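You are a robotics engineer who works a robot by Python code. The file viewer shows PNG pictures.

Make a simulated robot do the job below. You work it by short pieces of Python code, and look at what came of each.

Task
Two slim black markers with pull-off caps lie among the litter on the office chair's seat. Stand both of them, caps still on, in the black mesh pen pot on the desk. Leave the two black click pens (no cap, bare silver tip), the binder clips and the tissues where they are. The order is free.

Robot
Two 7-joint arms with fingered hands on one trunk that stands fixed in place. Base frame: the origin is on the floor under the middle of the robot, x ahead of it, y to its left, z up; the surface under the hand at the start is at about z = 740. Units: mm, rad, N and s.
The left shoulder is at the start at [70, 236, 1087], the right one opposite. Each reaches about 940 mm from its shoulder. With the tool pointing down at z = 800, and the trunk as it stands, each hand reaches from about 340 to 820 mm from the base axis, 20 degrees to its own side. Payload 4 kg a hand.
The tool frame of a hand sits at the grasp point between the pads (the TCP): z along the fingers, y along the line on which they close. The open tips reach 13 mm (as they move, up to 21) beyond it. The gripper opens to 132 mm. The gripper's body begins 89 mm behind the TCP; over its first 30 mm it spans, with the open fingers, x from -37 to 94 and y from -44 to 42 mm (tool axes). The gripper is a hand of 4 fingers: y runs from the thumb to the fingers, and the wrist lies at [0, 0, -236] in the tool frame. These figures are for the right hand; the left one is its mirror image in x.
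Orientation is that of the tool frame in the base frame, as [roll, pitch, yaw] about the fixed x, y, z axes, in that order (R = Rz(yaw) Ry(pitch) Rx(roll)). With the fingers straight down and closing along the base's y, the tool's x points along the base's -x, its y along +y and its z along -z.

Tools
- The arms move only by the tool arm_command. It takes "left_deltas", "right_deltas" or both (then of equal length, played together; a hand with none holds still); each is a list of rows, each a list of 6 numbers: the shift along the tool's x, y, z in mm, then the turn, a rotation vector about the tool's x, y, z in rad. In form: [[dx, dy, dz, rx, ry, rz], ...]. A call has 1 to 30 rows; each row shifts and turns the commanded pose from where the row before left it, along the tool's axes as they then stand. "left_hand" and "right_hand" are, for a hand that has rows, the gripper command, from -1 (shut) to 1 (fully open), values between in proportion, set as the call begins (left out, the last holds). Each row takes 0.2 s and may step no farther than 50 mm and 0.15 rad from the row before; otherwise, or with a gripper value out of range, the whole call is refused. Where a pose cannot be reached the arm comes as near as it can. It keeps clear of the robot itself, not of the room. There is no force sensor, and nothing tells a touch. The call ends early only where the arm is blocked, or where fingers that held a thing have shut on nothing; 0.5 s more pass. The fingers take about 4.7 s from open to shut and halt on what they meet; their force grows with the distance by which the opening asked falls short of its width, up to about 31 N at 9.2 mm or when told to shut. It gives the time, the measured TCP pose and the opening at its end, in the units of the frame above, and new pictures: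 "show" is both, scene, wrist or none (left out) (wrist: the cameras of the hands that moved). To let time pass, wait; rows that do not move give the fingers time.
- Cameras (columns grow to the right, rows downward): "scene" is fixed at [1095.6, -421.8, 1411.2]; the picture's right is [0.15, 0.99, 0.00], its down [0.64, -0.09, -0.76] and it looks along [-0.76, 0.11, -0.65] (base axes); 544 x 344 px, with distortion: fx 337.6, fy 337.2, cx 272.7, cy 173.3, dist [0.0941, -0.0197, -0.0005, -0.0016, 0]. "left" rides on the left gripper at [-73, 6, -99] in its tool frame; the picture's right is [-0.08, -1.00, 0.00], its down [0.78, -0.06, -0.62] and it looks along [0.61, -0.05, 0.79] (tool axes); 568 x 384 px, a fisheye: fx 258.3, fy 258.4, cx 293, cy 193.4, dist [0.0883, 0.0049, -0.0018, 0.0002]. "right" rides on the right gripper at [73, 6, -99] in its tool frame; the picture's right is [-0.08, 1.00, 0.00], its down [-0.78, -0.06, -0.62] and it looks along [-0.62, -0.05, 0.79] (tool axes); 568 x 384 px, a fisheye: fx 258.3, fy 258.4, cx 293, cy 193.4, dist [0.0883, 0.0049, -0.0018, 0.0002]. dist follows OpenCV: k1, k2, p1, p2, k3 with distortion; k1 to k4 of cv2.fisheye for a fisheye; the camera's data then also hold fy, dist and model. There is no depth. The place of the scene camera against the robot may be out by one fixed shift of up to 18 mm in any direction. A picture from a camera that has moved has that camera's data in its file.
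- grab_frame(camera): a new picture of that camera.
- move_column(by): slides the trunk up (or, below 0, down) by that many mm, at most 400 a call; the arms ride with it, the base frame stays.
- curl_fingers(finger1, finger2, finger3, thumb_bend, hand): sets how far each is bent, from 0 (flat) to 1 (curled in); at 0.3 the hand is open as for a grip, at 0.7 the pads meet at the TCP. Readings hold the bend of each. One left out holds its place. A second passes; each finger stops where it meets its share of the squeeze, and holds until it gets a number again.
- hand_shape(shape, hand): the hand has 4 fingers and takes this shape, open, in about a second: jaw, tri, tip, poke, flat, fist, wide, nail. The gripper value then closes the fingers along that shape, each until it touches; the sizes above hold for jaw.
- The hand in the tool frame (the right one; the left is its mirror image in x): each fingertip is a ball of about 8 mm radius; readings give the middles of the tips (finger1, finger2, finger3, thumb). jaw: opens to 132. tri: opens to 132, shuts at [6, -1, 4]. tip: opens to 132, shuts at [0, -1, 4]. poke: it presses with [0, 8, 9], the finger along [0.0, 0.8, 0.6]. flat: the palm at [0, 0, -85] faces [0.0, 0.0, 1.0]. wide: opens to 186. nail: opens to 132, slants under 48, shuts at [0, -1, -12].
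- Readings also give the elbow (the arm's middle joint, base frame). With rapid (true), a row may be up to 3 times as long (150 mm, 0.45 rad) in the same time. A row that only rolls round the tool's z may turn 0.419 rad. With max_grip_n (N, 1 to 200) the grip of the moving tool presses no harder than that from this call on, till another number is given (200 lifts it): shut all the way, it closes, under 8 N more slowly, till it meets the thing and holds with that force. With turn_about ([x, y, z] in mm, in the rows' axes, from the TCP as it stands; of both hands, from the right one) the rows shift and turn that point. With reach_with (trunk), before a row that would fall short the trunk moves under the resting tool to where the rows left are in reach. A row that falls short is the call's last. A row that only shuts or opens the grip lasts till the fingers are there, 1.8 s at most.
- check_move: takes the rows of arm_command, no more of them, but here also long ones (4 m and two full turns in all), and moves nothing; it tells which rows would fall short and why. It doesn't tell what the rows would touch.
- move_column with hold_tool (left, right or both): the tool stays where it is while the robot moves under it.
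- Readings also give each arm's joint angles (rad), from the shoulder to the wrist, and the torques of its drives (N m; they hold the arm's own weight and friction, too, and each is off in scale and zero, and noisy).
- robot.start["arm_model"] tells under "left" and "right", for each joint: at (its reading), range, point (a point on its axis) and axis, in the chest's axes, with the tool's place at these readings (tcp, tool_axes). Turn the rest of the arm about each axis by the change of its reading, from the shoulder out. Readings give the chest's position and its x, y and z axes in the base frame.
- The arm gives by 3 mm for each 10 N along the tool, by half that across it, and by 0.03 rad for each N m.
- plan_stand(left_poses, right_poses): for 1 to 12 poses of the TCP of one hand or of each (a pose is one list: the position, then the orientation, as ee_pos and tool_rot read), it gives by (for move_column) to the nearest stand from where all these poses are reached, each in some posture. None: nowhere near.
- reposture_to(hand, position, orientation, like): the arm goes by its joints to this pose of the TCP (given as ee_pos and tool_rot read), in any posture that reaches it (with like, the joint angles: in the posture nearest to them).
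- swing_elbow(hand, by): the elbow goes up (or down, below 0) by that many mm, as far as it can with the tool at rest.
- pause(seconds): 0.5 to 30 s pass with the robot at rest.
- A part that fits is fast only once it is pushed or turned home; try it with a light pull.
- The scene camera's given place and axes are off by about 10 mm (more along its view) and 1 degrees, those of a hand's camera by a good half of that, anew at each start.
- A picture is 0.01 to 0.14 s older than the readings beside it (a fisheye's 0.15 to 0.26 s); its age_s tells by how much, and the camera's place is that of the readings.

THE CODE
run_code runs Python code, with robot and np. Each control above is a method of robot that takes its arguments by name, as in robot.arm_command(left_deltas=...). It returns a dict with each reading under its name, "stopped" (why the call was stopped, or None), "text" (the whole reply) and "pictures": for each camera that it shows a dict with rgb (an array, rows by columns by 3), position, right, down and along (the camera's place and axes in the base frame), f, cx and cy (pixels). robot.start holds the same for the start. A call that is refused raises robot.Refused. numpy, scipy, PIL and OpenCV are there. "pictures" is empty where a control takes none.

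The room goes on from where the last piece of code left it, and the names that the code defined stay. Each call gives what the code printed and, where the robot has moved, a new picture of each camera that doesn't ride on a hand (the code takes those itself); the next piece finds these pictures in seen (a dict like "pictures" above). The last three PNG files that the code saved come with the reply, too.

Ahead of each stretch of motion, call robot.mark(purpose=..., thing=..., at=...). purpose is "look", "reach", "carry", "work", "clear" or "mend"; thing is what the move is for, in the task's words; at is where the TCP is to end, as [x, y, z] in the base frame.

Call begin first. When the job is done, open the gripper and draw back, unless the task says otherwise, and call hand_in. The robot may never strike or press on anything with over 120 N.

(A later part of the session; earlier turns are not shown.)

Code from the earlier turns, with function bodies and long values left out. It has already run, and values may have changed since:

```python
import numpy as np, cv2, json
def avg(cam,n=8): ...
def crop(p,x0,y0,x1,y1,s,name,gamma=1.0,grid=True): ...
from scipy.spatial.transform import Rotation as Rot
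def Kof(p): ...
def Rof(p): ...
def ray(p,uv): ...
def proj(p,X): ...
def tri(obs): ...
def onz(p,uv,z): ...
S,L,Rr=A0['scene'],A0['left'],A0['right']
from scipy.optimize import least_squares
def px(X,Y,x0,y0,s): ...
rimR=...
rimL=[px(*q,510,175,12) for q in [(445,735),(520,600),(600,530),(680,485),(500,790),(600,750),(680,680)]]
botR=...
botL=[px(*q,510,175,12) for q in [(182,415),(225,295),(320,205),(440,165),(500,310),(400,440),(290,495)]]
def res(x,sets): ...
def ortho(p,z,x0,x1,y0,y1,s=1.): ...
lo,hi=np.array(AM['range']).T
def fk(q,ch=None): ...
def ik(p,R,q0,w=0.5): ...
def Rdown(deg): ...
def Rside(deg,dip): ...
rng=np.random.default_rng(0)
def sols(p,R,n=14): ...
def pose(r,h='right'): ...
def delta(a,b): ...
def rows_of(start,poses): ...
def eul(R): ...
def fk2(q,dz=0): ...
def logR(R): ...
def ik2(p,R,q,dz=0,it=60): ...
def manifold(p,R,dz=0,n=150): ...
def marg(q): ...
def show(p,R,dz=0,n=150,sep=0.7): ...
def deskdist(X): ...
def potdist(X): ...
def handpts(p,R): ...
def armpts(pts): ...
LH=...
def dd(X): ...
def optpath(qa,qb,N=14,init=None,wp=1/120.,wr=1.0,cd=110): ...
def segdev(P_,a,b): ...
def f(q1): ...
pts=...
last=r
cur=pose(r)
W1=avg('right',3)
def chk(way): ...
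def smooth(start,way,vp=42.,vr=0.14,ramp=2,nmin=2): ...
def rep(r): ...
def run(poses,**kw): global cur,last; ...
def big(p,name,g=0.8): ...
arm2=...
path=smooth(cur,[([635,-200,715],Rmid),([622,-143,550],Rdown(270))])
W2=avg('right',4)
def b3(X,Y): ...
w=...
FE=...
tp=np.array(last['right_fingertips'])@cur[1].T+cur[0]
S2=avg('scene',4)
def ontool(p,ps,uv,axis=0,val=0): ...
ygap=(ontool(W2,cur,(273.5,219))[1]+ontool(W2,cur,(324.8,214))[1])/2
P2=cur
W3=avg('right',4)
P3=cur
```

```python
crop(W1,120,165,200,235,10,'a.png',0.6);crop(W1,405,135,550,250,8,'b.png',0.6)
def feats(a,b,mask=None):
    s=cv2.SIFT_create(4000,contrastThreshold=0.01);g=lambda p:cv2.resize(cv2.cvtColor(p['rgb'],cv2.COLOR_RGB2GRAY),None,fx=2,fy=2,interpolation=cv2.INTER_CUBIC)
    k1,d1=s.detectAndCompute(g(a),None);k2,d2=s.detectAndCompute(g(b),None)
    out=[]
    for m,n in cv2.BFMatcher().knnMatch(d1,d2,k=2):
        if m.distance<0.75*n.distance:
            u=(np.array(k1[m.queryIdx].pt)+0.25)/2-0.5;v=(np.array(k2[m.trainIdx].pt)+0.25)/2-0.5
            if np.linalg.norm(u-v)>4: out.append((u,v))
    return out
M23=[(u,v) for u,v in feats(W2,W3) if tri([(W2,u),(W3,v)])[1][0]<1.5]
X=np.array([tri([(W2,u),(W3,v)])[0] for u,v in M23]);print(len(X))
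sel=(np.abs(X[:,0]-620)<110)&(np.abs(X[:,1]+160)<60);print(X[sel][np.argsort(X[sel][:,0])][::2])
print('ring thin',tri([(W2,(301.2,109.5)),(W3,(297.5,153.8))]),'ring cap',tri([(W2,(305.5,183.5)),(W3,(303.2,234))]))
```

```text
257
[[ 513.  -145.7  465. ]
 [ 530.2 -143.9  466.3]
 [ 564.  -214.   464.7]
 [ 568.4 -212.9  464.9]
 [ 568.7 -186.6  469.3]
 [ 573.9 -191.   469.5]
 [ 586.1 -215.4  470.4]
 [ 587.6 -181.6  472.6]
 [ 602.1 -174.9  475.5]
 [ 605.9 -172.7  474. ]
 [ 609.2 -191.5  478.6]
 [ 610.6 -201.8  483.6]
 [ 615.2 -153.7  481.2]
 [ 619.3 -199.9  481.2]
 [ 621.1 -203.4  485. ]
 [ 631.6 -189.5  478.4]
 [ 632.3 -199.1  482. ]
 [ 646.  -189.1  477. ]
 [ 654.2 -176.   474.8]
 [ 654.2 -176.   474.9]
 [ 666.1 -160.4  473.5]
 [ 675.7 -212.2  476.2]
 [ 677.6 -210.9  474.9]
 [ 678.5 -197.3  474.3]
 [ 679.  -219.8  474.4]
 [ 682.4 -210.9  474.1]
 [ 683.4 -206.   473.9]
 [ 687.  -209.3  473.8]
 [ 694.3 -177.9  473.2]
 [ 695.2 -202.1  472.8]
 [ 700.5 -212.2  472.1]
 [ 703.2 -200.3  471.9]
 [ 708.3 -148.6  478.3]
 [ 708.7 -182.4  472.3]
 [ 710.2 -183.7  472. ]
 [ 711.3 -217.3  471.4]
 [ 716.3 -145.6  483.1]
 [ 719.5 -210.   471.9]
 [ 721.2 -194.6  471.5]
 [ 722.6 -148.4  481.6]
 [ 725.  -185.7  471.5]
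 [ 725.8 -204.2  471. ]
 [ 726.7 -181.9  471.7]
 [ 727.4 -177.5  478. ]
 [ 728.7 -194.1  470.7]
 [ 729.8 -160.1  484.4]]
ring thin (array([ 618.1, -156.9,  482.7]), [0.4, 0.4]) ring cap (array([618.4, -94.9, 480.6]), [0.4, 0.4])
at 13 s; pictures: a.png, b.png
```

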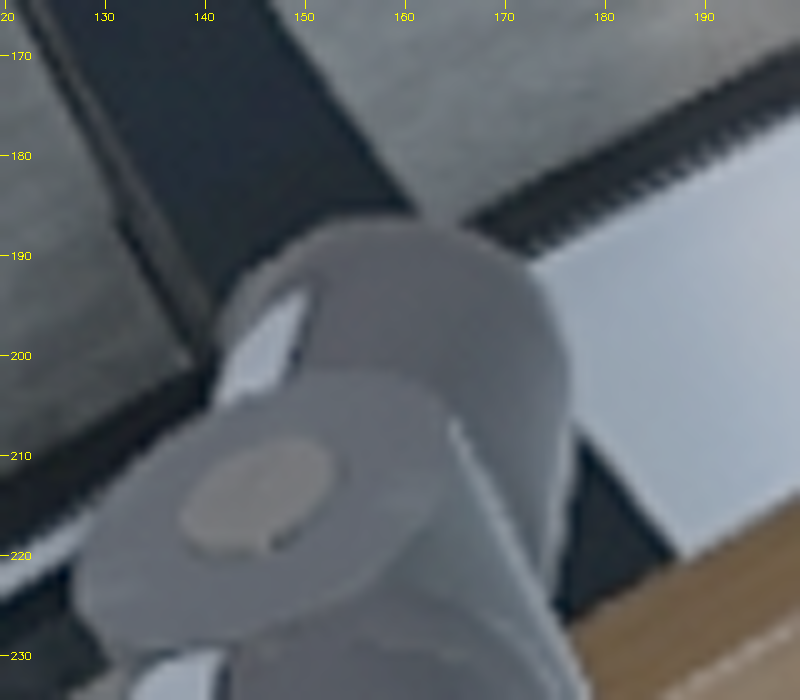

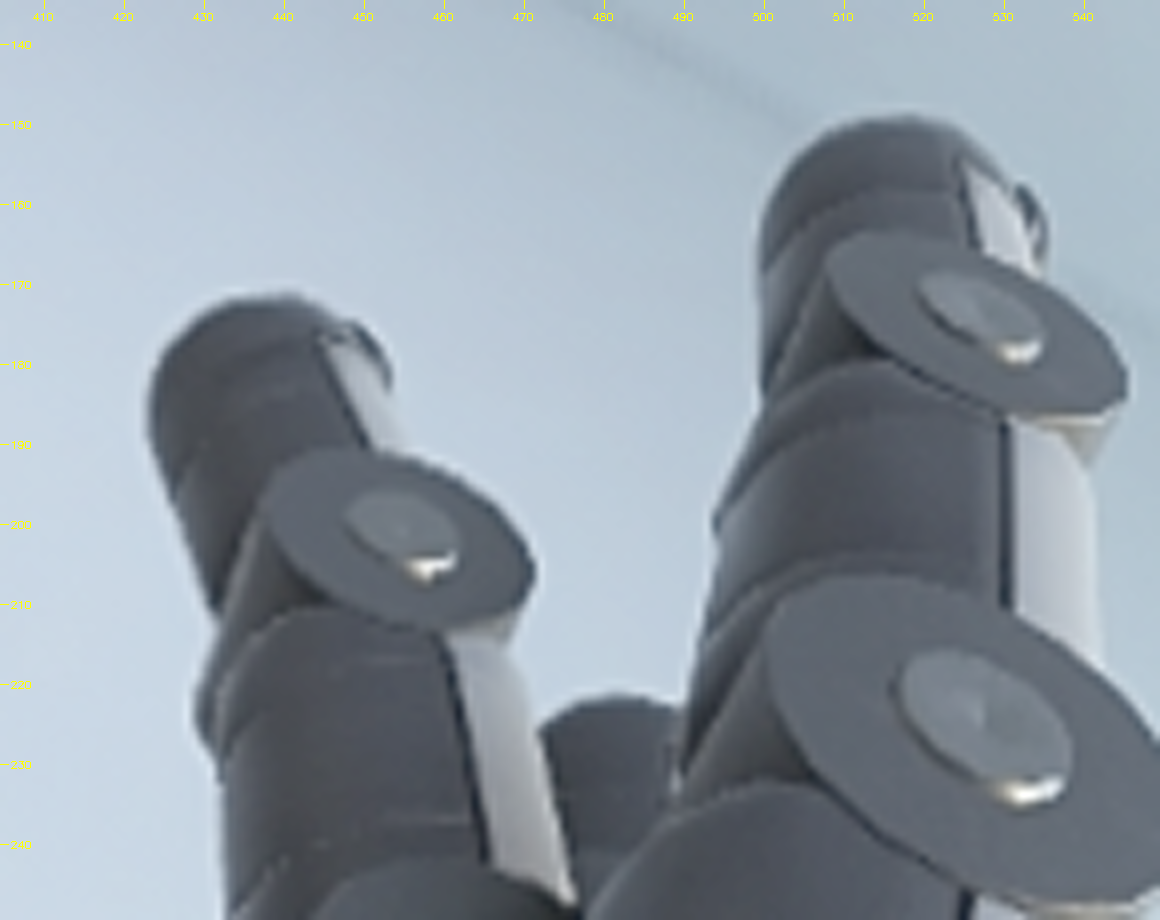

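```python
Pstart=pose(robot.start)
c0=P3[1].T@(W3['position']-P3[0]);Rc0=Rot.from_matrix(P3[1].T@Rof(W3)).as_matrix();print(c0,P2[1].T@(W2['position']-P2[0]),Pstart[1].T@(Rr['position']-Pstart[0]))
def mk(p,pos,R):
    q=dict(p);q['position']=pos;q['right'],q['down'],q['along']=R.T;return q
def corr(p,x): return mk(p,p['position']+Rof(p)@x[:3],Rof(p)@Rot.from_rotvec(x[3:6]).as_matrix())
Tcam=mk(W3,c0,Rc0)
FT=np.array([[-0.3,-75.9,4],[0,74.1,5.2],[22.9,101.5,-12],[-23,101.8,-11.5],[0.3,18.4,-11.4],[0,-21.5,-11.9],[23,74,5.4]])
FU=np.array([[159.3,203.2],[437.5,185.8],[516,165.5],[482,234],[341.3,213.3],[254,219.5],[449,148]])
def cray(p,uv): return Rof(p).T@ray(p,uv)[1]
D2=np.array([cray(W2,u) for u,v in M23]);D3=np.array([cray(W3,v) for u,v in M23])
def trif(obs):
    A=np.zeros((3,3));b=np.zeros(3);rs=[ray(p,uv) for p,uv in obs];X=np.array([600,-100,480.])
    for o,d in rs:
        M=(np.eye(3)-np.outer(d,d))/np.sum((o-X)**2);A+=M;b+=M@o
    return np.linalg.solve(A,b)
w3={'A thin':(294.3,102),'A cap':(306.5,272),'A ring thin':(297.5,152),'A ring cap':(303.2,232),'B ring thin':b3(1106,912)}
w2={'A thin':(298.5,67.5),'A cap':(307.3,224),'A ring thin':(301.2,108.7),'A ring cap':(305.5,182),'B ring thin':b3(1094,787),'B cap':b3(1370,650)}
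def f(x):
    r=[x[:3]/4,x[3:6]/0.007,((proj(corr(Tcam,x),FT)-FU)/1.2).ravel(),x[6:9]/0.5,x[9:12]/0.002,x[12:15]/4,x[15:18]/0.007,x[18:21]/0.5,x[21:24]/0.002]
    a=corr(corr(W2,x),x[6:12]);b=corr(W3,x);l=corr(L,x[12:18]);rr=corr(corr(Rr,x),x[18:24])
    d2=D2@Rof(a).T;d3=D3@Rof(b).T;t=b['position']-a['position'];n=np.cross(t,d2);n/=np.linalg.norm(n,axis=1)[:,None]
    r.append((n*d3).sum(1)*258/0.5)
    for k,v in FE.items():
        obs=[(l,v[1]),(rr,v[2])]+([(a,w2[k])] if k in w2 else [])+([(b,w3[k])] if k in w3 else [])
        X=trif(obs);r+=[(proj(p,X)[0]-uv)/(0.6 if i<2 else 1.5) for i,(p,uv) in enumerate(obs)]
    return np.concatenate(r)
s=least_squares(f,np.zeros(24),loss='soft_l1',x_scale=[1,1,1,.002,.002,.002]*4);xc=s.x;print(xc.reshape(4,6)*[1,1,1,1000,1000,1000]);print((proj(corr(Tcam,xc),FT)-FU))
a=corr(corr(W2,xc),xc[6:12]);b=corr(W3,xc);Lc=corr(L,xc[12:18]);Rc=corr(corr(Rr,xc),xc[18:24])
for k,v in FE.items():
    print(k,trif([(Lc,v[1]),(Rc,v[2])]+([(a,w2[k])] if k in w2 else [])+([(b,w3[k])] if k in w3 else [])))
X=np.array([tri([(a,u),(b,v)])[0] for u,v in M23])
sel=(np.abs(X[:,0]-600)<100)&(np.abs(X[:,1]+150)<60);print(X[sel][np.argsort(X[sel][:,0])])
```

```text
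[ 73.68   6.26 -98.82] [ 72.99   7.78 -96.64] [ 74.19   5.7  -97.64]
[[-4.11 -6.23 -1.69 -1.65  4.89 -5.53]
 [-0.28  1.03  1.16 -0.26 -0.16 -3.37]
 [-2.44 -0.58 -1.45  2.08 -6.02 -0.48]
 [ 0.04 -0.02  0.01  0.32  0.34  0.03]]
[[ 0.95 -0.03]
 [ 1.26  0.11]
 [-0.57  0.14]
 [-0.54 -0.08]
 [-0.54  0.42]
 [-1.1   0.03]
 [ 0.81 -0.65]]
A thin [ 621.66 -186.78  469.13]
A cap [620.93 -46.92 471.44]
A ring thin [ 621.62 -158.44  470.33]
A ring cap [621.29 -96.16 471.89]
B cap [468.96 -45.59 471.66]
B ring cap [507.43 -16.08 476.06]
B ring thin [557.91  22.47 468.91]
[[ 502.5 -165.7  462. ]
 [ 503.8 -175.4  460.8]
 [ 504.3 -147.2  461.8]
 [ 504.3 -147.2  461.8]
 [ 504.4 -130.   462.5]
 [ 506.5 -133.5  461.3]
 [ 508.1 -152.5  461.3]
 [ 515.9 -151.5  461.8]
 [ 522.2 -142.1  462.5]
 [ 532.6 -149.1  462.2]
 [ 556.2 -204.   461.8]
 [ 571.1 -191.3  462.5]
 [ 571.1 -191.3  462.5]
 [ 576.1 -195.6  461.8]
 [ 589.8 -185.1  462.2]
 [ 589.8 -185.1  462.2]
 [ 604.7 -177.3  463.6]
 [ 606.5 -198.5  462.4]
 [ 608.8 -174.8  461.6]
 [ 609.  -166.7  462.6]
 [ 612.2 -194.   462.1]
 [ 612.2 -194.   462.1]
 [ 613.6 -204.8  463.6]
 [ 618.6 -155.4  471.3]
 [ 620.9  -96.4  474.3]
 [ 622.3 -187.4  462.8]
 [ 623.4 -202.4  459.8]
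 [ 624.7 -156.   472.4]
 [ 625.6 -206.1  462.1]
 [ 634.4 -176.5  461.5]
 [ 636.9 -191.4  460.9]
 [ 636.9 -191.4  460.9]
 [ 638.1 -201.5  461.8]
 [ 652.6 -191.2  460.9]
 [ 657.9 -185.1  462.9]
 [ 660.6 -177.6  461.5]
 [ 660.6 -177.6  461.5]
 [ 660.7 -177.6  461.3]
 [ 671.4 -133.3  462.1]
 [ 672.5 -161.6  462.3]
 [ 685.8 -185.3  462.3]
 [ 686.5 -200.4  461.8]
 [ 689.  -194.1  462.8]
 [ 691.4 -206.8  462.2]
 [ 691.6 -209.7  461.8]
 [ 695.2 -191.3  462.5]]
at 13 s; pictures: none, as the robot has not moved
```

```python
g=robot.grab_frame(camera='right');print([k for k in g])
r=run(smooth(cur,[([620.6,-148,480],Rdown(270.3))],vp=9,ramp=1))
W4=avg('right',4);P4=cur;big(W4,'a.png');print(P4[1].T@(W4['position']-P4[0]))
def cloud(a,b):
    M=feats(a,b);a=corr(a,xc);b=corr(b,xc)
    M=[(u,v) for u,v in M if tri([(a,u),(b,v)])[1][0]<1.5]
    Da=np.array([cray(a,u) for u,v in M]);Db=np.array([cray(b,v) for u,v in M])
    t0=b['position']-a['position']
    def f(x):
        aa=corr(a,x);t=b['position']-aa['position'];n=np.cross(t,Da@Rof(aa).T);n/=np.linalg.norm(n,axis=1)[:,None]
        return np.r_[x[:3]/0.7,x[3:]/0.003,(n*(Db@Rof(b).T)).sum(1)*258/0.5,20*(np.linalg.norm(t)-np.linalg.norm(t0))]
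    x=least_squares(f,np.zeros(6),loss='soft_l1',x_scale=[1,1,1,.002,.002,.002]).x;print(len(M),x*[1,1,1,1e3,1e3,1e3])
    aa=corr(a,x);return np.array([tri([(aa,u),(b,v)])[0] for u,v in M])
for u,v in [(W2,W3),(W2,W4),(W3,W4)]:
    X=cloud(u,v);sel=(np.abs(X[:,0]-600)<100)&(np.abs(X[:,1]+180)<45);print(sel.sum(),np.percentile(X[sel,2],[10,25,50,75,90]))
```

```text
['stopped', 'text', 'taken', 'pictures']
t 14.2 stopped None 
 pos [619.9, -148.3, 480.1] rot [-3.14, 0.0, -1.57] w 22.2 
 q [1.248, 0.059, -2.239, 0.651, -0.869, 0.284, -0.759] elbow [393.5, -231.7, 958.7] chest [5.2, 0.2, 1086.1] 
 tips [[22.7, 100.9, -11.0], [0.6, 18.4, -11.4], [-23.6, 101.5, -11.0], [-0.3, -21.5, -11.9]] 
 tq [19.98, -0.74, 4.7, -1.59, 0.0, -0.09, -0.02]
[ 73.     4.9  -98.41]
258 [-0.16  1.11  1.17  0.08 -0.7  -3.9 ]
60 [461.2  461.6  462.05 462.5  462.92]
144 [-0.95  0.7   0.71 -3.75 -0.48 -2.85]
25 [459.44 459.7  459.9  460.2  460.66]
459 [-0.75  0.    0.08  0.1   0.02  1.53]
73 [456.5 457.4 458.4 459.2 461.2]
at 14 s; pictures: scene, a.png
```

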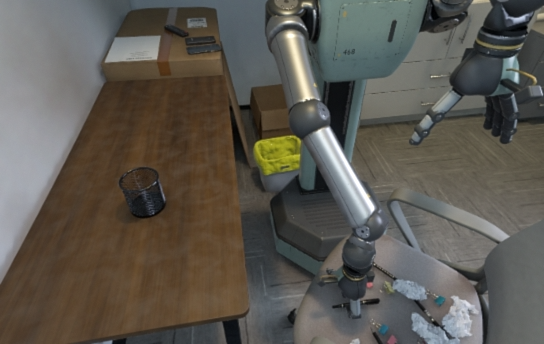

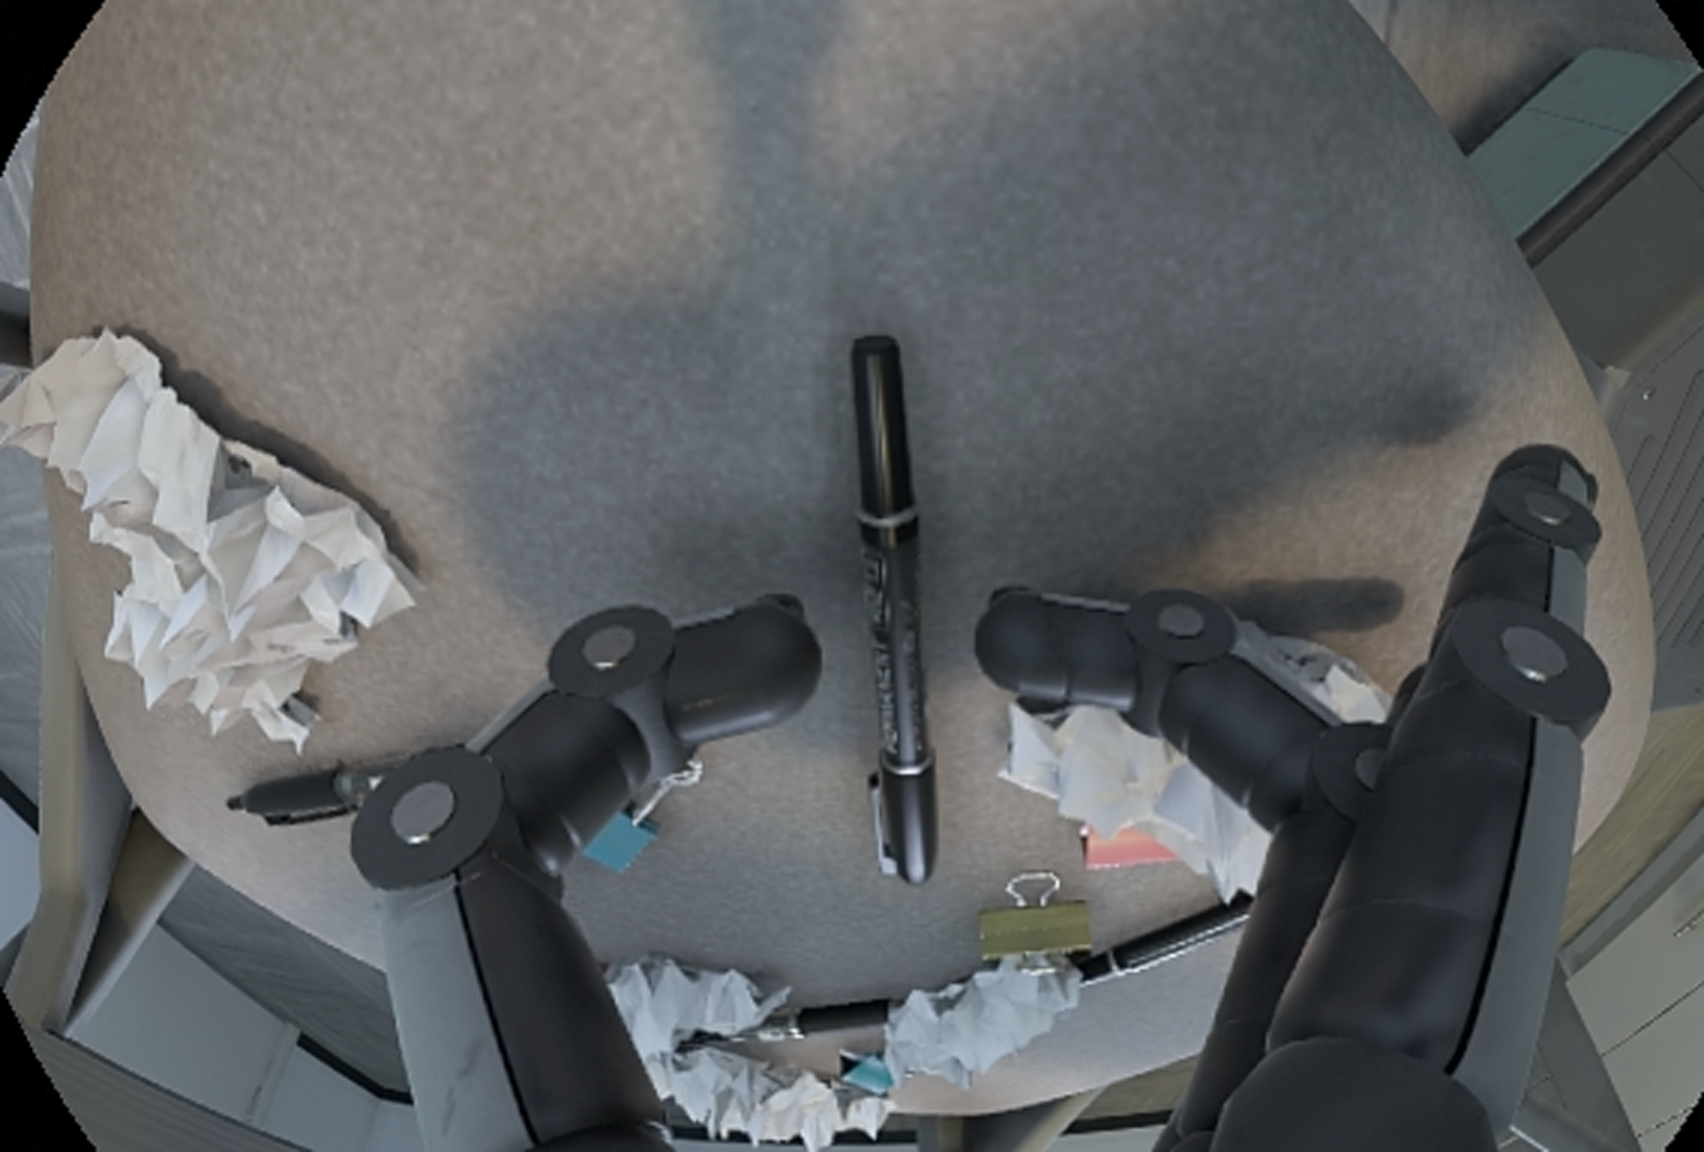

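```python
r=run(smooth(cur,[([620.6,-148,456.5],Rdown(270.3))],vp=7,ramp=1))
W5=avg('right',4);P5=cur;big(W5,'a.png');print(P5[1].T@(W5['position']-P5[0]))
for u,v in [(W3,W5),(W4,W5)]:
    X=cloud(u,v);sel=(np.abs(X[:,0]-600)<100)&(np.abs(X[:,1]+180)<45);print(sel.sum(),np.percentile(X[sel,2],[10,25,50,75,90]))
```

```text
t 15.7 stopped None 
 pos [622.5, -146.8, 460.6] rot [3.141, -0.002, -1.56] w 24.5 
 q [1.171, -0.03, -2.316, 0.452, -0.836, 0.391, -0.789] elbow [384.7, -202.7, 932.0] chest [3.8, -0.9, 1086.4] 
 tips [[22.7, 100.9, -11.0], [-0.1, 19.5, -12.2], [-24.1, 103.2, -13.3], [-0.3, -20.9, -13.2]] 
 tq [16.14, -1.58, 2.91, -1.43, 0.45, -0.36, 0.0]
[ 74.14   6.46 -99.85]
265 [ 0.73 -0.31 -0.2   1.47 -4.08 -0.89]
46 [470.15 470.5  470.7  471.   471.8 ]
487 [-1.28 -0.16 -0.23  2.39 13.35  9.88]
151 [480.7 482.  484.  484.7 485.2]
at 16 s; pictures: scene, a.png
```

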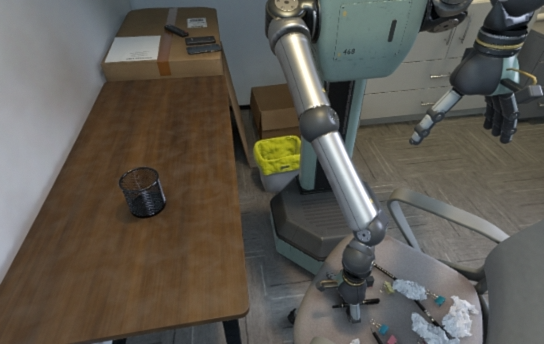

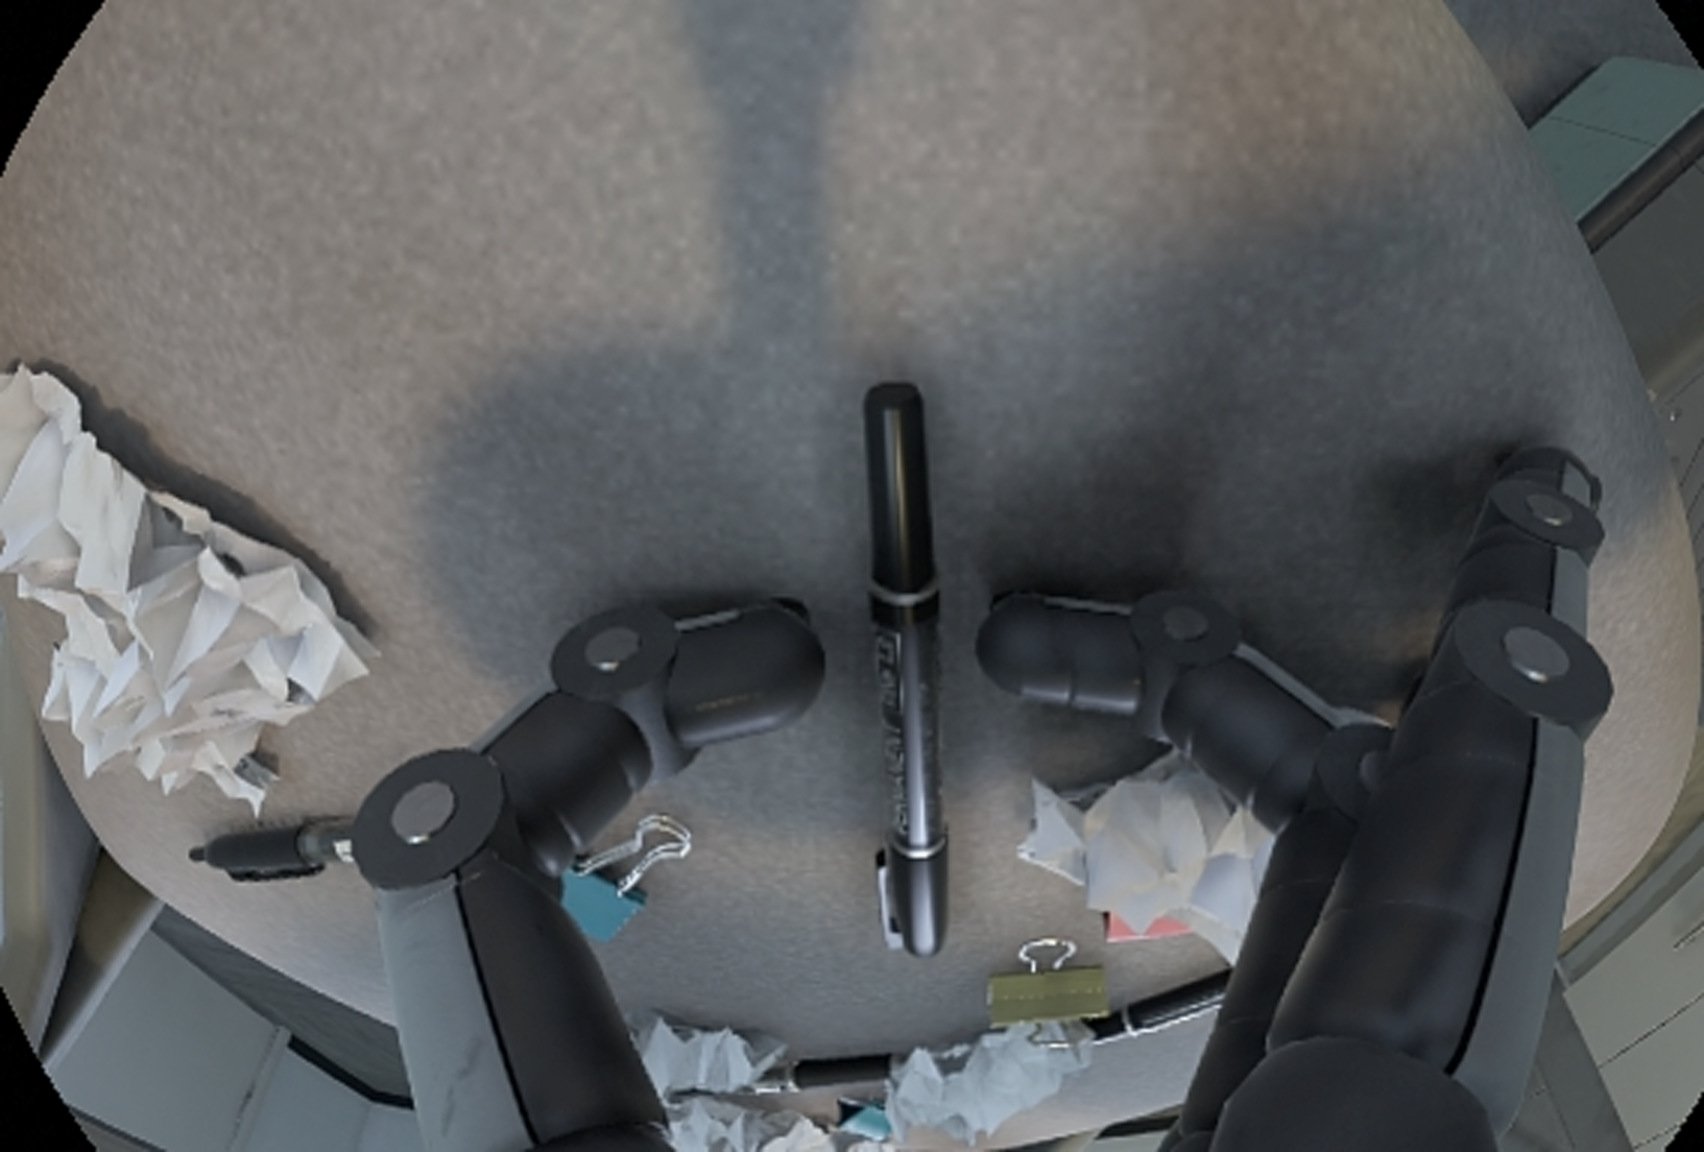

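```python
last=robot.arm_command(right_deltas=[[0]*6],right_hand=-1,max_grip_n=5);rep(last)
if last['right_grip_width']>13:
    last=robot.arm_command(right_deltas=[[0]*6],right_hand=-1);rep(last)
cur=pose(last)
W6=avg('right',3);big(W6,'a.png')
if 4<last['right_grip_width']<13:
    robot.mark(purpose='carry',thing='the first marker, to the pen pot',at=[413,-655,860])
    last=robot.arm_command(right_deltas=[[0,0,-8,0,0,0]]*6);rep(last);cur=pose(last)
    W7=avg('right',3);P7=cur;big(W7,'b.png')
```

```text
t 17.4 stopped None 
 pos [622.5, -145.6, 460.8] rot [3.134, -0.003, -1.561] w 8.0 
 q [1.169, -0.035, -2.323, 0.442, -0.84, 0.403, -0.789] elbow [381.8, -201.3, 931.3] chest [4.2, -0.9, 1086.2] 
 tips [[22.7, 99.6, -9.3], [0.6, 8.7, -11.5], [-24.0, 99.6, -10.1], [0.5, -14.2, -14.3]] 
 tq [16.13, -1.26, 2.04, -2.02, 0.29, -0.47, -0.03]
t 19.1 stopped None 
 pos [619.7, -147.2, 506.1] rot [-3.139, -0.001, -1.562] w 5.8 
 q [1.295, 0.124, -2.136, 0.77, -0.944, 0.199, -0.787] elbow [402.2, -251.0, 978.4] chest [4.4, -2.5, 1087.2] 
 tips [[23.0, 82.8, 2.4], [0.5, 9.0, -11.4], [-22.6, 83.1, 1.5], [-0.3, -13.7, -12.7]] 
 tq [19.66, -1.02, 5.64, -1.31, -0.01, 0.06, -0.07]
at 19 s; pictures: scene, a.png, b.png
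```

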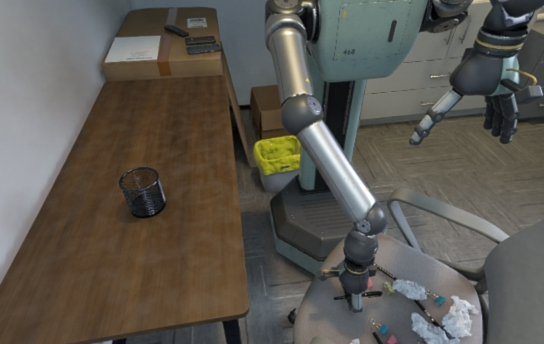

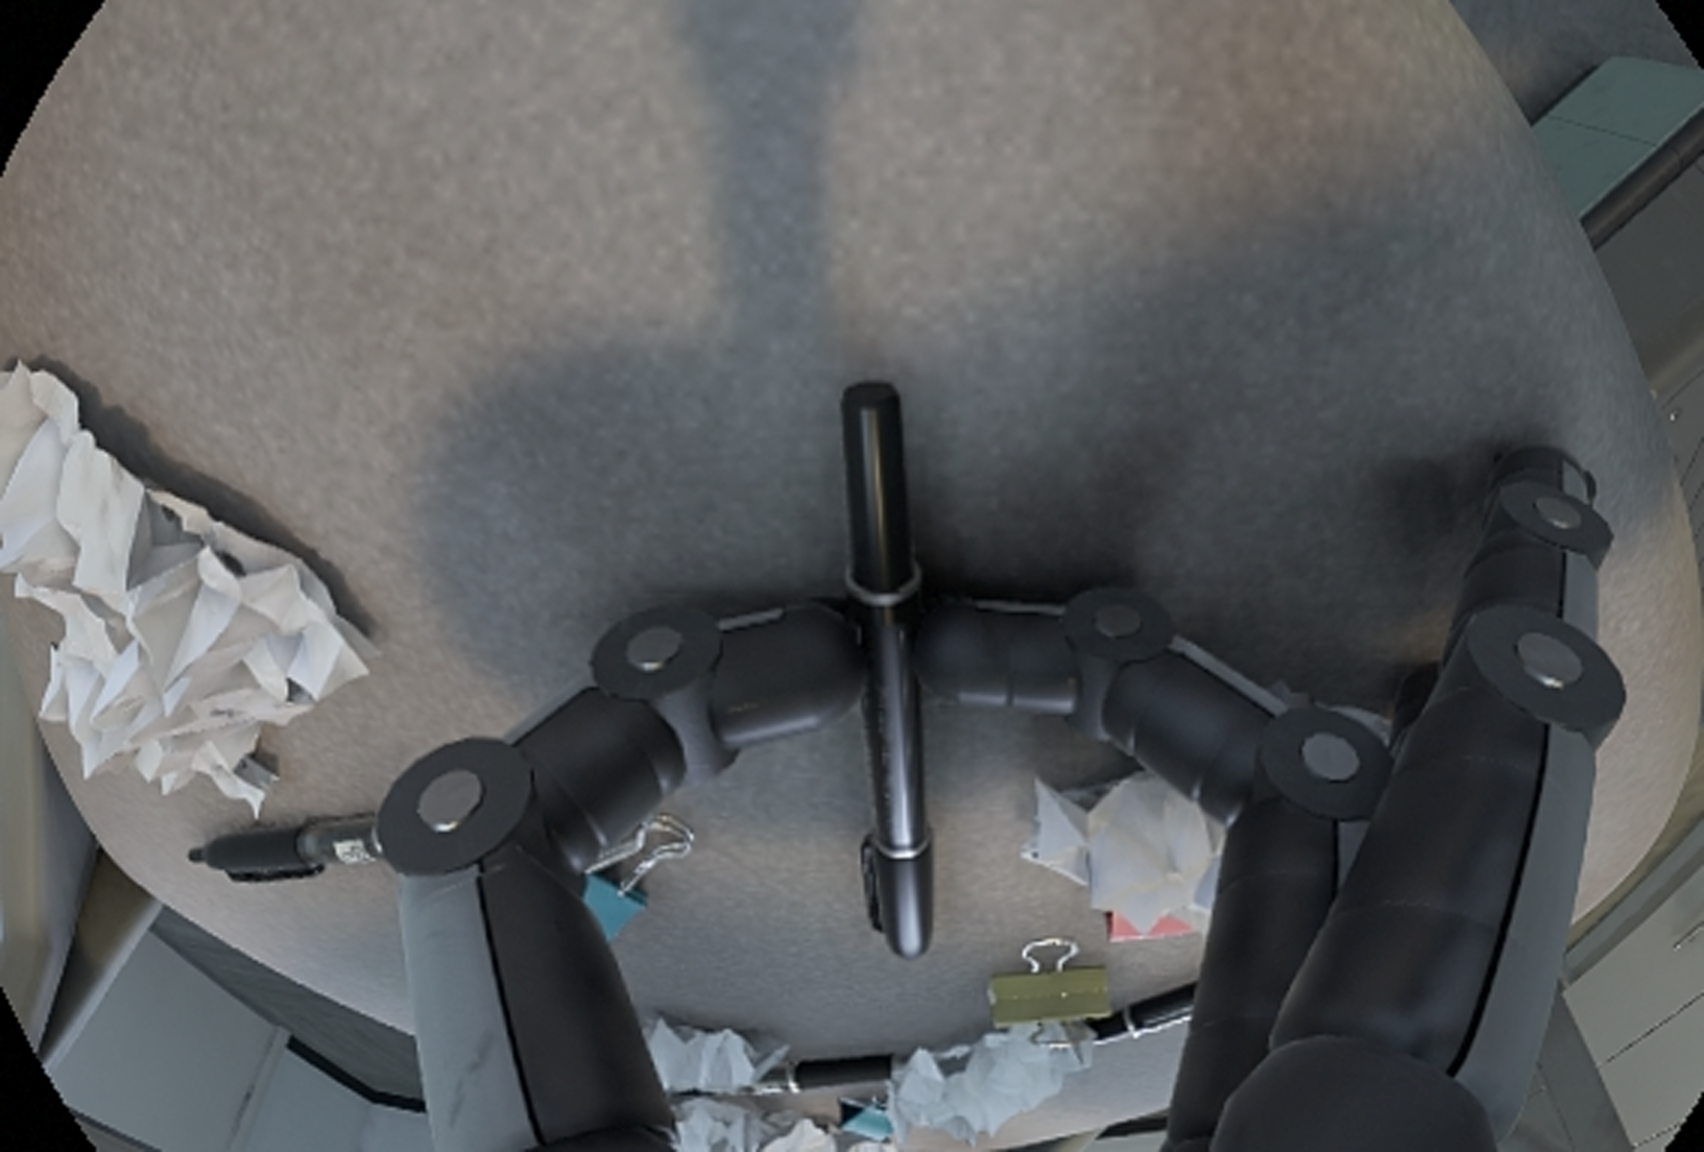

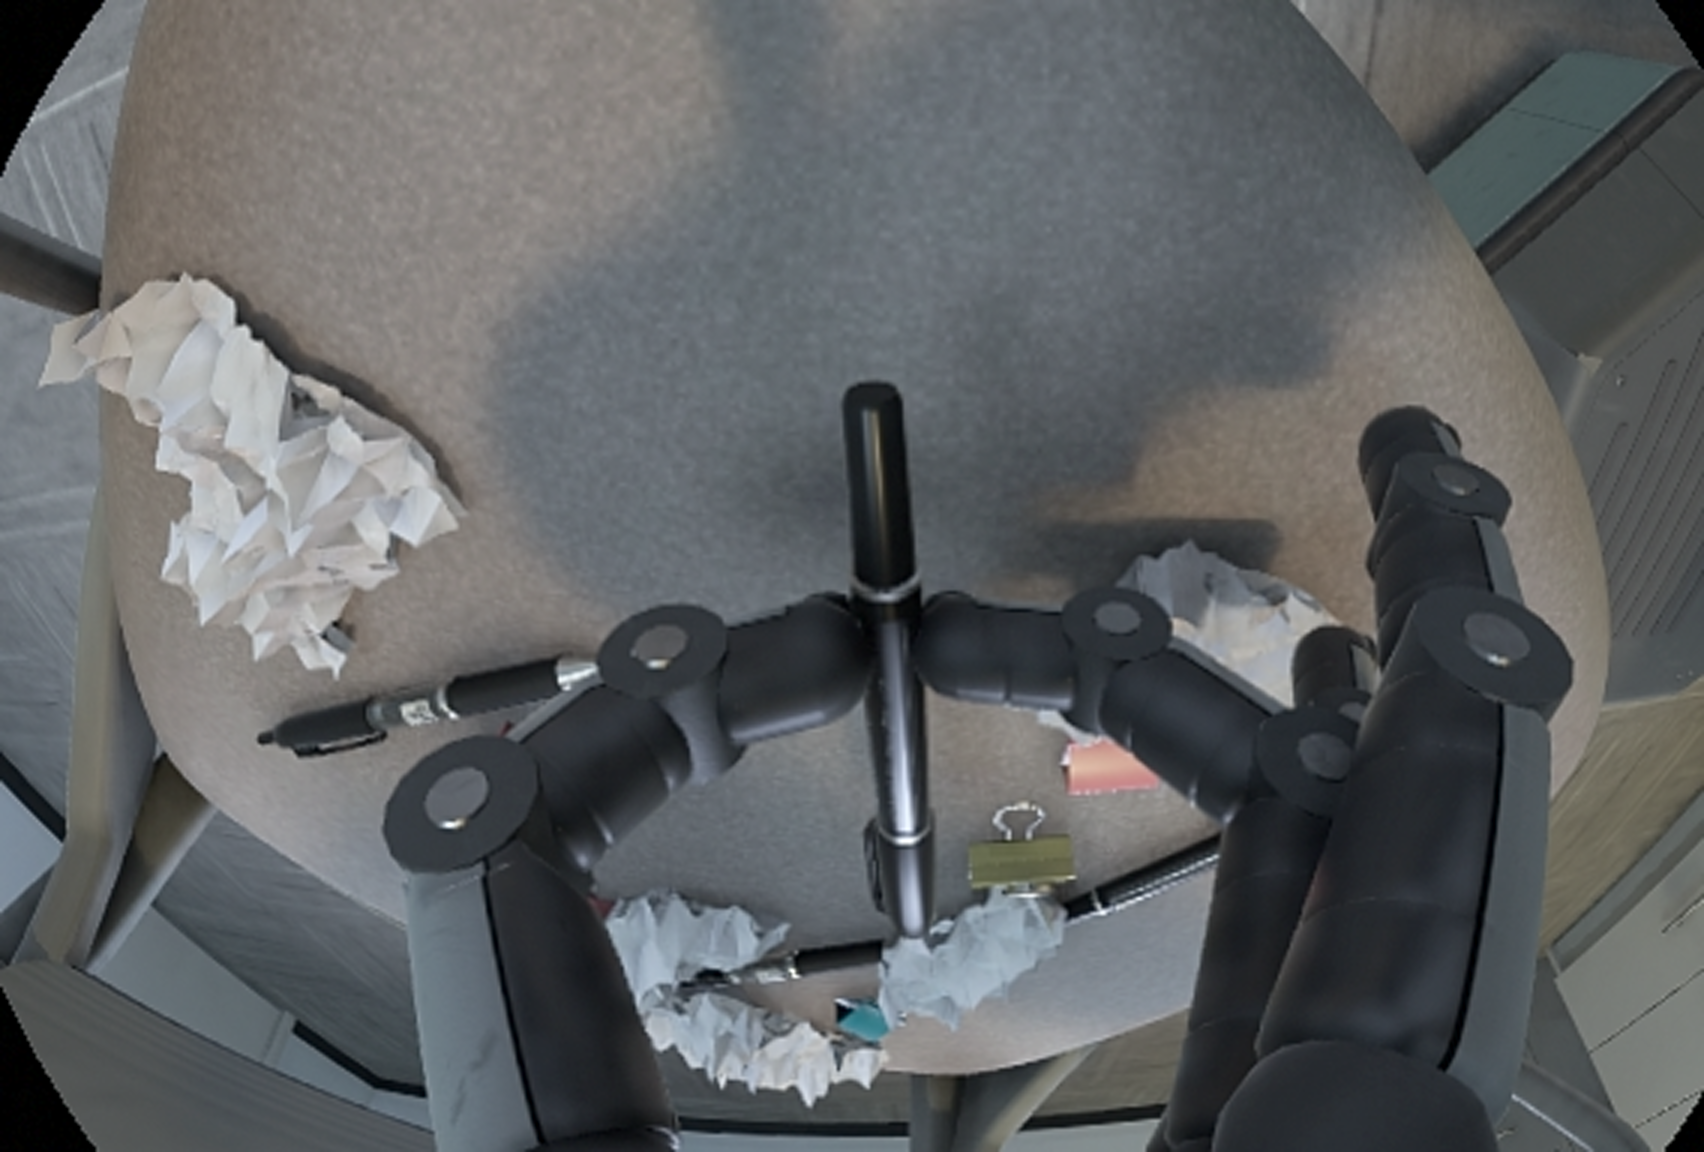

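```python
def emul(q,poses,start,k=0.0,sub=3):
    q=np.array(q,float);out=[];a=start
    for b in poses:
        for s in np.arange(1,sub+1)/sub:
            p=a[0]+(b[0]-a[0])*s;R=a[1]@Rot.from_rotvec(s*logR(a[1].T@b[1])).as_matrix()
            for it in range(4):
                P_,R_,pt,ax=fk2(q);e=np.r_[(p-P_)/300,logR(R@R_.T)];J=np.vstack([np.cross(ax,P_-pt).T/300,ax.T])
                Ji=J.T@np.linalg.inv(J@J.T+1e-4*np.eye(6))
                g=np.maximum(0,0.4-(q-lo))-np.maximum(0,0.4-(hi-q))
                q=np.clip(q+Ji@e+(np.eye(7)-Ji@J)@(k*g),lo,hi)
        out.append((q.copy(),np.linalg.norm(e)));a=b
    return out
qq=[1.576,0.846,-1.484,1.73,-1.216,-0.648,2.264]
for k in (0,0.05,0.3): print(k,emul(qq,path,fk2(np.array(qq))[:2],k)[-1])
print('real [1.41, 0.171, -2.166, 0.935, -0.953, 0.209, -0.688]')
f=least_squares(res,[410,-650,840,45,740,42],args=(lambda x:[(Rc,rimR,x[2],x[3]),(Rc,botR,740,x[5])],));print('pot',f.x)
f=least_squares(res,[410,-650,840,45,740,42],args=(lambda x:[(Rc,rimR,x[2],x[3]),(Lc,rimL,x[2],x[3]),(Rc,botR,x[4],x[5]),(Lc,botL,x[4],x[5])],));print('pot',f.x)
for az in (-60,-40,-20,0,20,40):
    Rg=Rside(az,15);rv=logR(cur[1].T@Rg);Ri=lambda s:cur[1]@Rot.from_rotvec(s*rv).as_matrix()
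    pth=smooth(cur,[([600,-200,720],Ri(0.25)),([550,-380,930],Ri(0.6)),([413,-655,980],Rg)])
    E=emul(last['right_joint angles'],pth,cur,0.1)
    print(az,len(pth),np.linalg.norm(rv).round(2),chk(pth));print('    end',E[-1][0],'maxerr',max(e for q,e in E).round(3),'minmarg',min(marg(q) for q,e in E).round(2),'elbow',fk2(E[-1][0])[2][3].round(),'armdesk',min(dd(armpts(fk2(q)[2])).min() for q,e in E).round(),'hand',min(dd(handpts(*w)).min() for w in pth).round())
```

```text
0 (array([ 1.41,  0.17, -2.18,  0.94, -0.95,  0.23, -0.68]), np.float64(4.934484384607394e-11))
0.05 (array([ 1.44,  0.15, -2.26,  0.96, -0.9 ,  0.27, -0.62]), np.float64(2.2787491015896192e-06))
0.3 (array([ 1.41,  0.17, -2.18,  0.94, -0.95,  0.23, -0.68]), np.float64(4.40567413029292e-06))
real [1.41, 0.171, -2.166, 0.935, -0.953, 0.209, -0.688]
pot [ 410.15 -658.18  833.6    43.58 2100.5    44.52]
pot [ 408.63 -656.15  836.03   43.21  744.82   45.38]
-60 22 1.39 right hand would fall short: row 15, 16, 17, 18, 19, 20, 21, 22 (row 15: joint 3, 5 at its end (1 is at the shoulder); short by 28.0 mm and 0.052 rad; another posture of the arm reaches the last pose; with reach_with the robot loo
    end [ 2.27  1.68 -1.92  2.35 -1.47 -1.11 -1.27] maxerr 1.045 minmarg 0.0 elbow [  75. -583. 1074.] armdesk 268.0 hand 120.0
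-40 22 1.53 right hand would fall short: row 16, 17, 18, 19, 20, 21, 22 (row 16: joint 3, 5 at its end (1 is at the shoulder); short by 41.0 mm and 0.087 rad; another posture of the arm reaches the last pose; with reach_with the robot looks f
    end [ 2.1   2.31 -1.85  2.37 -0.56 -0.84 -3.  ] maxerr 0.435 minmarg 0.0 elbow [-106. -511.  972.] armdesk 188.0 hand 106.0
-20 22 1.72 right hand would fall short: row 17 (row 17: joint 3, 5 at its end (1 is at the shoulder); short by 28.0 mm and 0.052 rad; another posture of the arm reaches the last pose; with reach_with the robot looks for a place from which th
    end [ 1.67  2.36 -1.68  2.23 -0.26 -0.23 -3.  ] maxerr 0.21 minmarg 0.0 elbow [-151. -501. 1061.] armdesk 170.0 hand 94.0
0 22 1.94 every row is in reach
    end [ 1.09  2.3  -1.59  1.99  0.25  0.31 -3.  ] maxerr 0.244 minmarg 0.0 elbow [-112. -514. 1183.] armdesk 189.0 hand 82.0
20 22 2.19 every row is in reach
    end [ 0.88  2.15 -1.56  1.66  0.55  0.77 -2.96] maxerr 0.246 minmarg 0.0 elbow [ -54. -542. 1192.] armdesk 212.0 hand 72.0
40 22 2.45 every row is in reach
    end [ 0.96  1.91 -1.56  1.26  0.74  1.26 -2.8 ] maxerr 0.24 minmarg 0.0 elbow [   2. -572. 1137.] armdesk 252.0 hand 64.0
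at 19 s; pictures: scene
```

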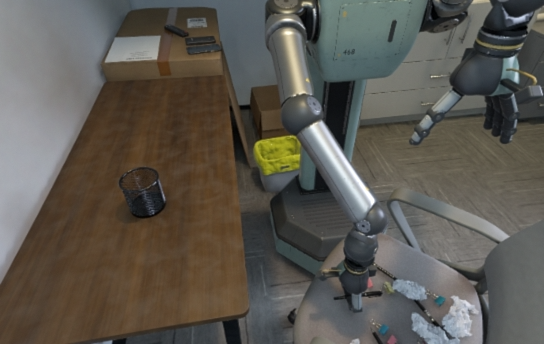

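```python
Tc=corr(Tcam,xc)
def inhand(uvs,ds=(0,28.5,91,140.5),sgn=-1):
    def f(x):
        d=np.array([sgn,x[3],x[4]]);d=d/np.linalg.norm(d);X=x[:3]+np.outer(ds,d)
        g=x[:3]-d*x[0]/d[0]
        return np.r_[(proj(Tc,X)-np.array(uvs)).ravel(),(g[2]+9.5)/2]
    s=least_squares(f,[-40*sgn,0,-10,0,0]);x=s.x;d=np.array([sgn,x[3],x[4]]);d=d/np.linalg.norm(d);print(s.fun);return x[:3]+np.outer(ds,d),d
MX,md=inhand([b3(872,393),b3(885,588),b3(904,830),b3(907,935)]);print(MX,md)
POT=np.array([409.5,-657.3]);RIM=835
qs=np.array([0.88,2.15,-1.56,1.66,0.55,0.77,-2.96])
for az in (0,15,30,45):
  for dip in (10,25):
    for roll in (0,12):
        Rg=Rside(az,dip)@Rot.from_rotvec([0,0,np.radians(roll)]).as_matrix()
        best=None
        for i in range(25):
            q,ok=ik2(np.r_[POT,862],Rg,np.clip(qs+rng.normal(0,0.5,7),lo,hi))
            if ok and q[2]<0 and q[6]<0 and (best is None or marg(q)>marg(best)): best=q
        if best is not None: print(az,dip,roll,best,marg(best).round(2),fk2(best)[2][3].round(),fk2(best)[2][4].round(),'marker dir',Rg@md)
```

```text
[ 0.13  0.89  0.07 -1.27 -0.77 -0.13  0.58  0.24 -1.46]
[[ 42.59  -1.07 -13.87]
 [ 14.11  -1.52 -12.9 ]
 [-48.35  -2.52 -10.77]
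 [-97.81  -3.3   -9.09]] [-1.   -0.02  0.03]
0 10 0 [-0.12  1.95 -1.42  1.73  1.37 -0.01 -2.92] 0.08 [  90. -569. 1184.] [ 100. -658.  917.] marker dir [-0.14  0.02 -0.99]
0 10 12 [ 0.19  1.94 -1.59  1.76  1.23  0.07 -2.76] 0.24 [  54. -570. 1182.] [  99. -652.  916.] marker dir [-0.14  0.22 -0.97]
0 25 0 [-0.04  2.15 -1.4   1.85  1.02  0.07 -2.84] 0.16 [  85. -542. 1250.] [ 124. -652.  993.] marker dir [-0.39  0.02 -0.92]
0 25 12 [ 0.23  2.13 -1.48  1.87  0.84  0.14 -2.71] 0.29 [  40. -545. 1242.] [ 124. -647.  992.] marker dir [-0.38  0.22 -0.9 ]
15 10 0 [ 0.23  1.85 -1.6   1.47  1.31  0.39 -2.81] 0.16 [  58. -577. 1150.] [ 107. -710.  906.] marker dir [-0.14 -0.02 -0.99]
15 10 12 [ 0.59  1.87 -1.8   1.51  1.15  0.48 -2.68] 0.32 [  26. -575. 1144.] [ 108. -702.  906.] marker dir [-0.19  0.18 -0.97]
15 25 0 [-0.05  2.05 -1.38  1.6   1.12  0.38 -2.8 ] 0.2 [  86. -556. 1220.] [ 128. -705.  984.] marker dir [-0.38 -0.09 -0.92]
15 25 12 [-0.03  2.05 -1.38  1.6   1.11  0.39 -2.6 ] 0.36 [  83. -557. 1220.] [ 128. -704.  984.] marker dir [-0.43  0.12 -0.9 ]
30 10 0 [ 1.18  1.76 -2.19  1.19  1.18  0.91 -2.72] 0.28 [  29. -581. 1085.] [ 135. -751.  887.] marker dir [-0.13 -0.06 -0.99]
30 10 12 [ 1.29  1.8  -2.21  1.23  1.05  0.96 -2.6 ] 0.35 [  16. -579. 1084.] [ 136. -745.  890.] marker dir [-0.23  0.13 -0.97]
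30 25 0 [ 0.05  1.91 -1.34  1.31  1.16  0.74 -2.74] 0.27 [  76. -573. 1172.] [ 147. -753.  967.] marker dir [-0.35 -0.18 -0.92]
30 25 12 [ 0.22  1.91 -1.41  1.35  1.04  0.8  -2.6 ] 0.4 [  59. -573. 1171.] [ 148. -747.  968.] marker dir [-0.44  0.   -0.9 ]
45 10 0 [-0.15  1.23 -0.14  0.65  1.31  1.77 -2.29] 0.16 [  86. -561.  964.] [ 213. -782.  844.] marker dir [-0.11 -0.09 -0.99]
45 10 12 [-0.19  1.25 -0.15  0.67  1.28  1.73 -2.12] 0.18 [  82. -562.  968.] [ 209. -782.  846.] marker dir [-0.25  0.06 -0.97]
45 25 0 [ 0.52  1.69 -1.47  0.99  1.13  1.25 -2.67] 0.33 [  71. -583. 1097.] [ 185. -788.  941.] marker dir [-0.29 -0.27 -0.92]
45 25 12 [ 0.6   1.72 -1.51  1.05  0.99  1.26 -2.58] 0.42 [  63. -583. 1105.] [ 186. -782.  949.] marker dir [-0.43 -0.11 -0.9 ]
at 19 s; pictures: none, as the robot has not moved
```

```python
AZ=20;Rg=Rside(AZ,12)@Rot.from_rotvec([0,0,np.radians(4)]).as_matrix();h=np.array([np.cos(np.radians(AZ)),np.sin(np.radians(AZ)),0])
print(Rg@md)
foot=np.r_[POT,0]-10*h
def tcp_for(foot,z,low): return np.r_[foot[:2],z]-Rg@low
hov=tcp_for(foot,RIM+35,MX[3]);rel=tcp_for(foot,758,MX[3]);print(hov,rel)
rv=logR(cur[1].T@Rg);Ri=lambda s:cur[1]@Rot.from_rotvec(s*rv).as_matrix()
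pth=smooth(cur,[([605,-185,700],Ri(0.2)),([560,-340,920],Ri(0.5)),([470,-550,995],Ri(0.83)),(hov,Rg)],vp=38,vr=0.12)
print(len(pth),chk(pth+[(rel,Rg)]))
E=emul(last['right_joint angles'],pth,cur,0.1)
for (p,R),(q,e) in list(zip(pth,E))[::2]:
    H=np.vstack([handpts(p,R),MX@R.T+p]);print(p.round(),q,round(e,2),'desk',dd(H).min().round(),'pot',potdist(H).round(),'arm2',np.linalg.norm(H[:,None]-arm2[None],axis=2).min().round(),'left',np.linalg.norm(np.vstack([H,armpts(fk2(q)[2])])[:,None]-LH[None],axis=2).min().round())
```

```text
[-0.19  0.02 -0.98]
[ 430.93 -660.26  963.33] [ 430.93 -660.26  851.33]
24 every row is in reach
[ 619. -148.  521.] [ 1.33  0.17 -2.12  0.88 -0.95  0.15 -0.77] 0.0 desk 171.0 pot 417.0 arm2 97.0 left 166.0
[ 615. -156.  588.] [ 1.49  0.3  -2.1   1.23 -1.01 -0.02 -0.72] 0.0 desk 169.0 pot 409.0 arm2 101.0 left 124.0
[ 609. -173.  661.] [ 1.65  0.41 -2.1   1.52 -1.08 -0.14 -0.7 ] 0.0 desk 162.0 pot 380.0 arm2 97.0 left 78.0
[ 601. -197.  732.] [ 1.83  0.5  -2.13  1.76 -1.12 -0.22 -0.71] 0.0 desk 135.0 pot 347.0 arm2 122.0 left 88.0
[ 592. -231.  798.] [ 2.02  0.62 -2.19  1.97 -1.14 -0.27 -0.78] 0.0 desk 93.0 pot 305.0 arm2 179.0 left 98.0
[ 580. -274.  858.] [ 2.19  0.79 -2.23  2.13 -1.16 -0.33 -0.93] 0.0 desk 92.0 pot 256.0 arm2 239.0 left 86.0
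[ 565. -326.  910.] [ 2.35  1.06 -2.24  2.27 -1.18 -0.4  -1.23] 0.0 desk 100.0 pot 206.0 arm2 290.0 left 137.0
[ 542. -387.  947.] [ 2.48  1.48 -2.2   2.36 -1.19 -0.45 -1.74] 0.0 desk 128.0 pot 162.0 arm2 340.0 left 204.0
[ 513. -451.  975.] [ 2.53  1.9  -2.03  2.34 -1.2  -0.34 -2.33] 0.0 desk 157.0 pot 108.0 arm2 394.0 left 268.0
[ 483. -517.  993.] [ 2.48  2.14 -1.85  2.21 -1.13 -0.09 -2.84] 0.0 desk 172.0 pot 85.0 arm2 449.0 left 341.0
[ 456. -587.  991.] [ 2.05  2.2  -1.68  1.97 -0.76  0.32 -3.  ] 0.22 desk 161.0 pot 73.0 arm2 496.0 left 420.0
[ 435. -647.  970.] [ 1.16  2.12 -1.63  1.7   0.27  0.73 -3.  ] 0.04 desk 135.0 pot 37.0 arm2 527.0 left 485.0
at 19 s; pictures: scene
```

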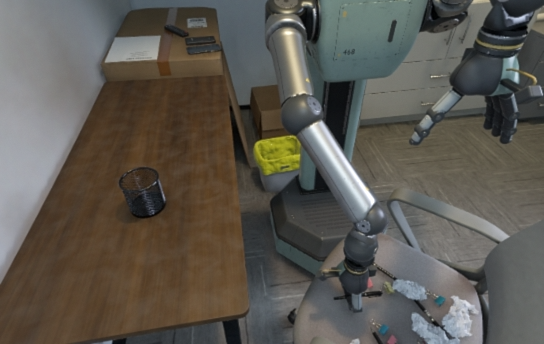

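```python
def clear(pth):
    E=emul(last['right_joint angles'],pth,cur,0.1);o=[]
    for (p,R),(q,e) in zip(pth,E):
        H=np.vstack([handpts(p,R),MX@R.T+p]);o.append([dd(H).min(),potdist(H),np.linalg.norm(H[:,None]-arm2[None],axis=2).min(),np.linalg.norm(np.vstack([H,armpts(fk2(q)[2])])[:,None]-LH[None],axis=2).min()])
    return np.min(o,0).round()
pth=smooth(cur,[([590,-200,690],Ri(0.28)),([560,-330,915],Ri(0.58)),([475,-545,995],Ri(0.87)),(hov,Rg)],vp=36,vr=0.12)
c=chk(pth+[(rel,Rg)]);cl=clear(pth);print(len(pth),c,cl)
if c.startswith('every') and cl[0]>65 and cl[3]>90:
    r=run(pth);W8=avg('right',4);P8=cur;big(W8,'a.png')
```

```text
25 every row is in reach [ 66.  30.  98. 108.]
t 24.7 stopped stopped in row 22 (right hand): the held thing left the tool; the commanded pose is now the measured one 
 pos [464.5, -578.1, 990.9] rot [-2.61, -1.215, -0.324] w 0.4 
 q [1.326, 2.185, -1.496, 2.019, -0.126, 0.393, -3.007] elbow [-101.3, -537.4, 1132.3] chest [2.3, -1.1, 1087.6] 
 tips [[22.6, 97.5, -6.6], [0.2, 4.4, -11.7], [-22.3, 97.9, -9.3], [0.0, -9.1, -11.5]] 
 tq [-0.42, 4.88, 13.24, 0.02, 1.59, -0.06, -0.04]
at 25 s; pictures: scene, a.png
```

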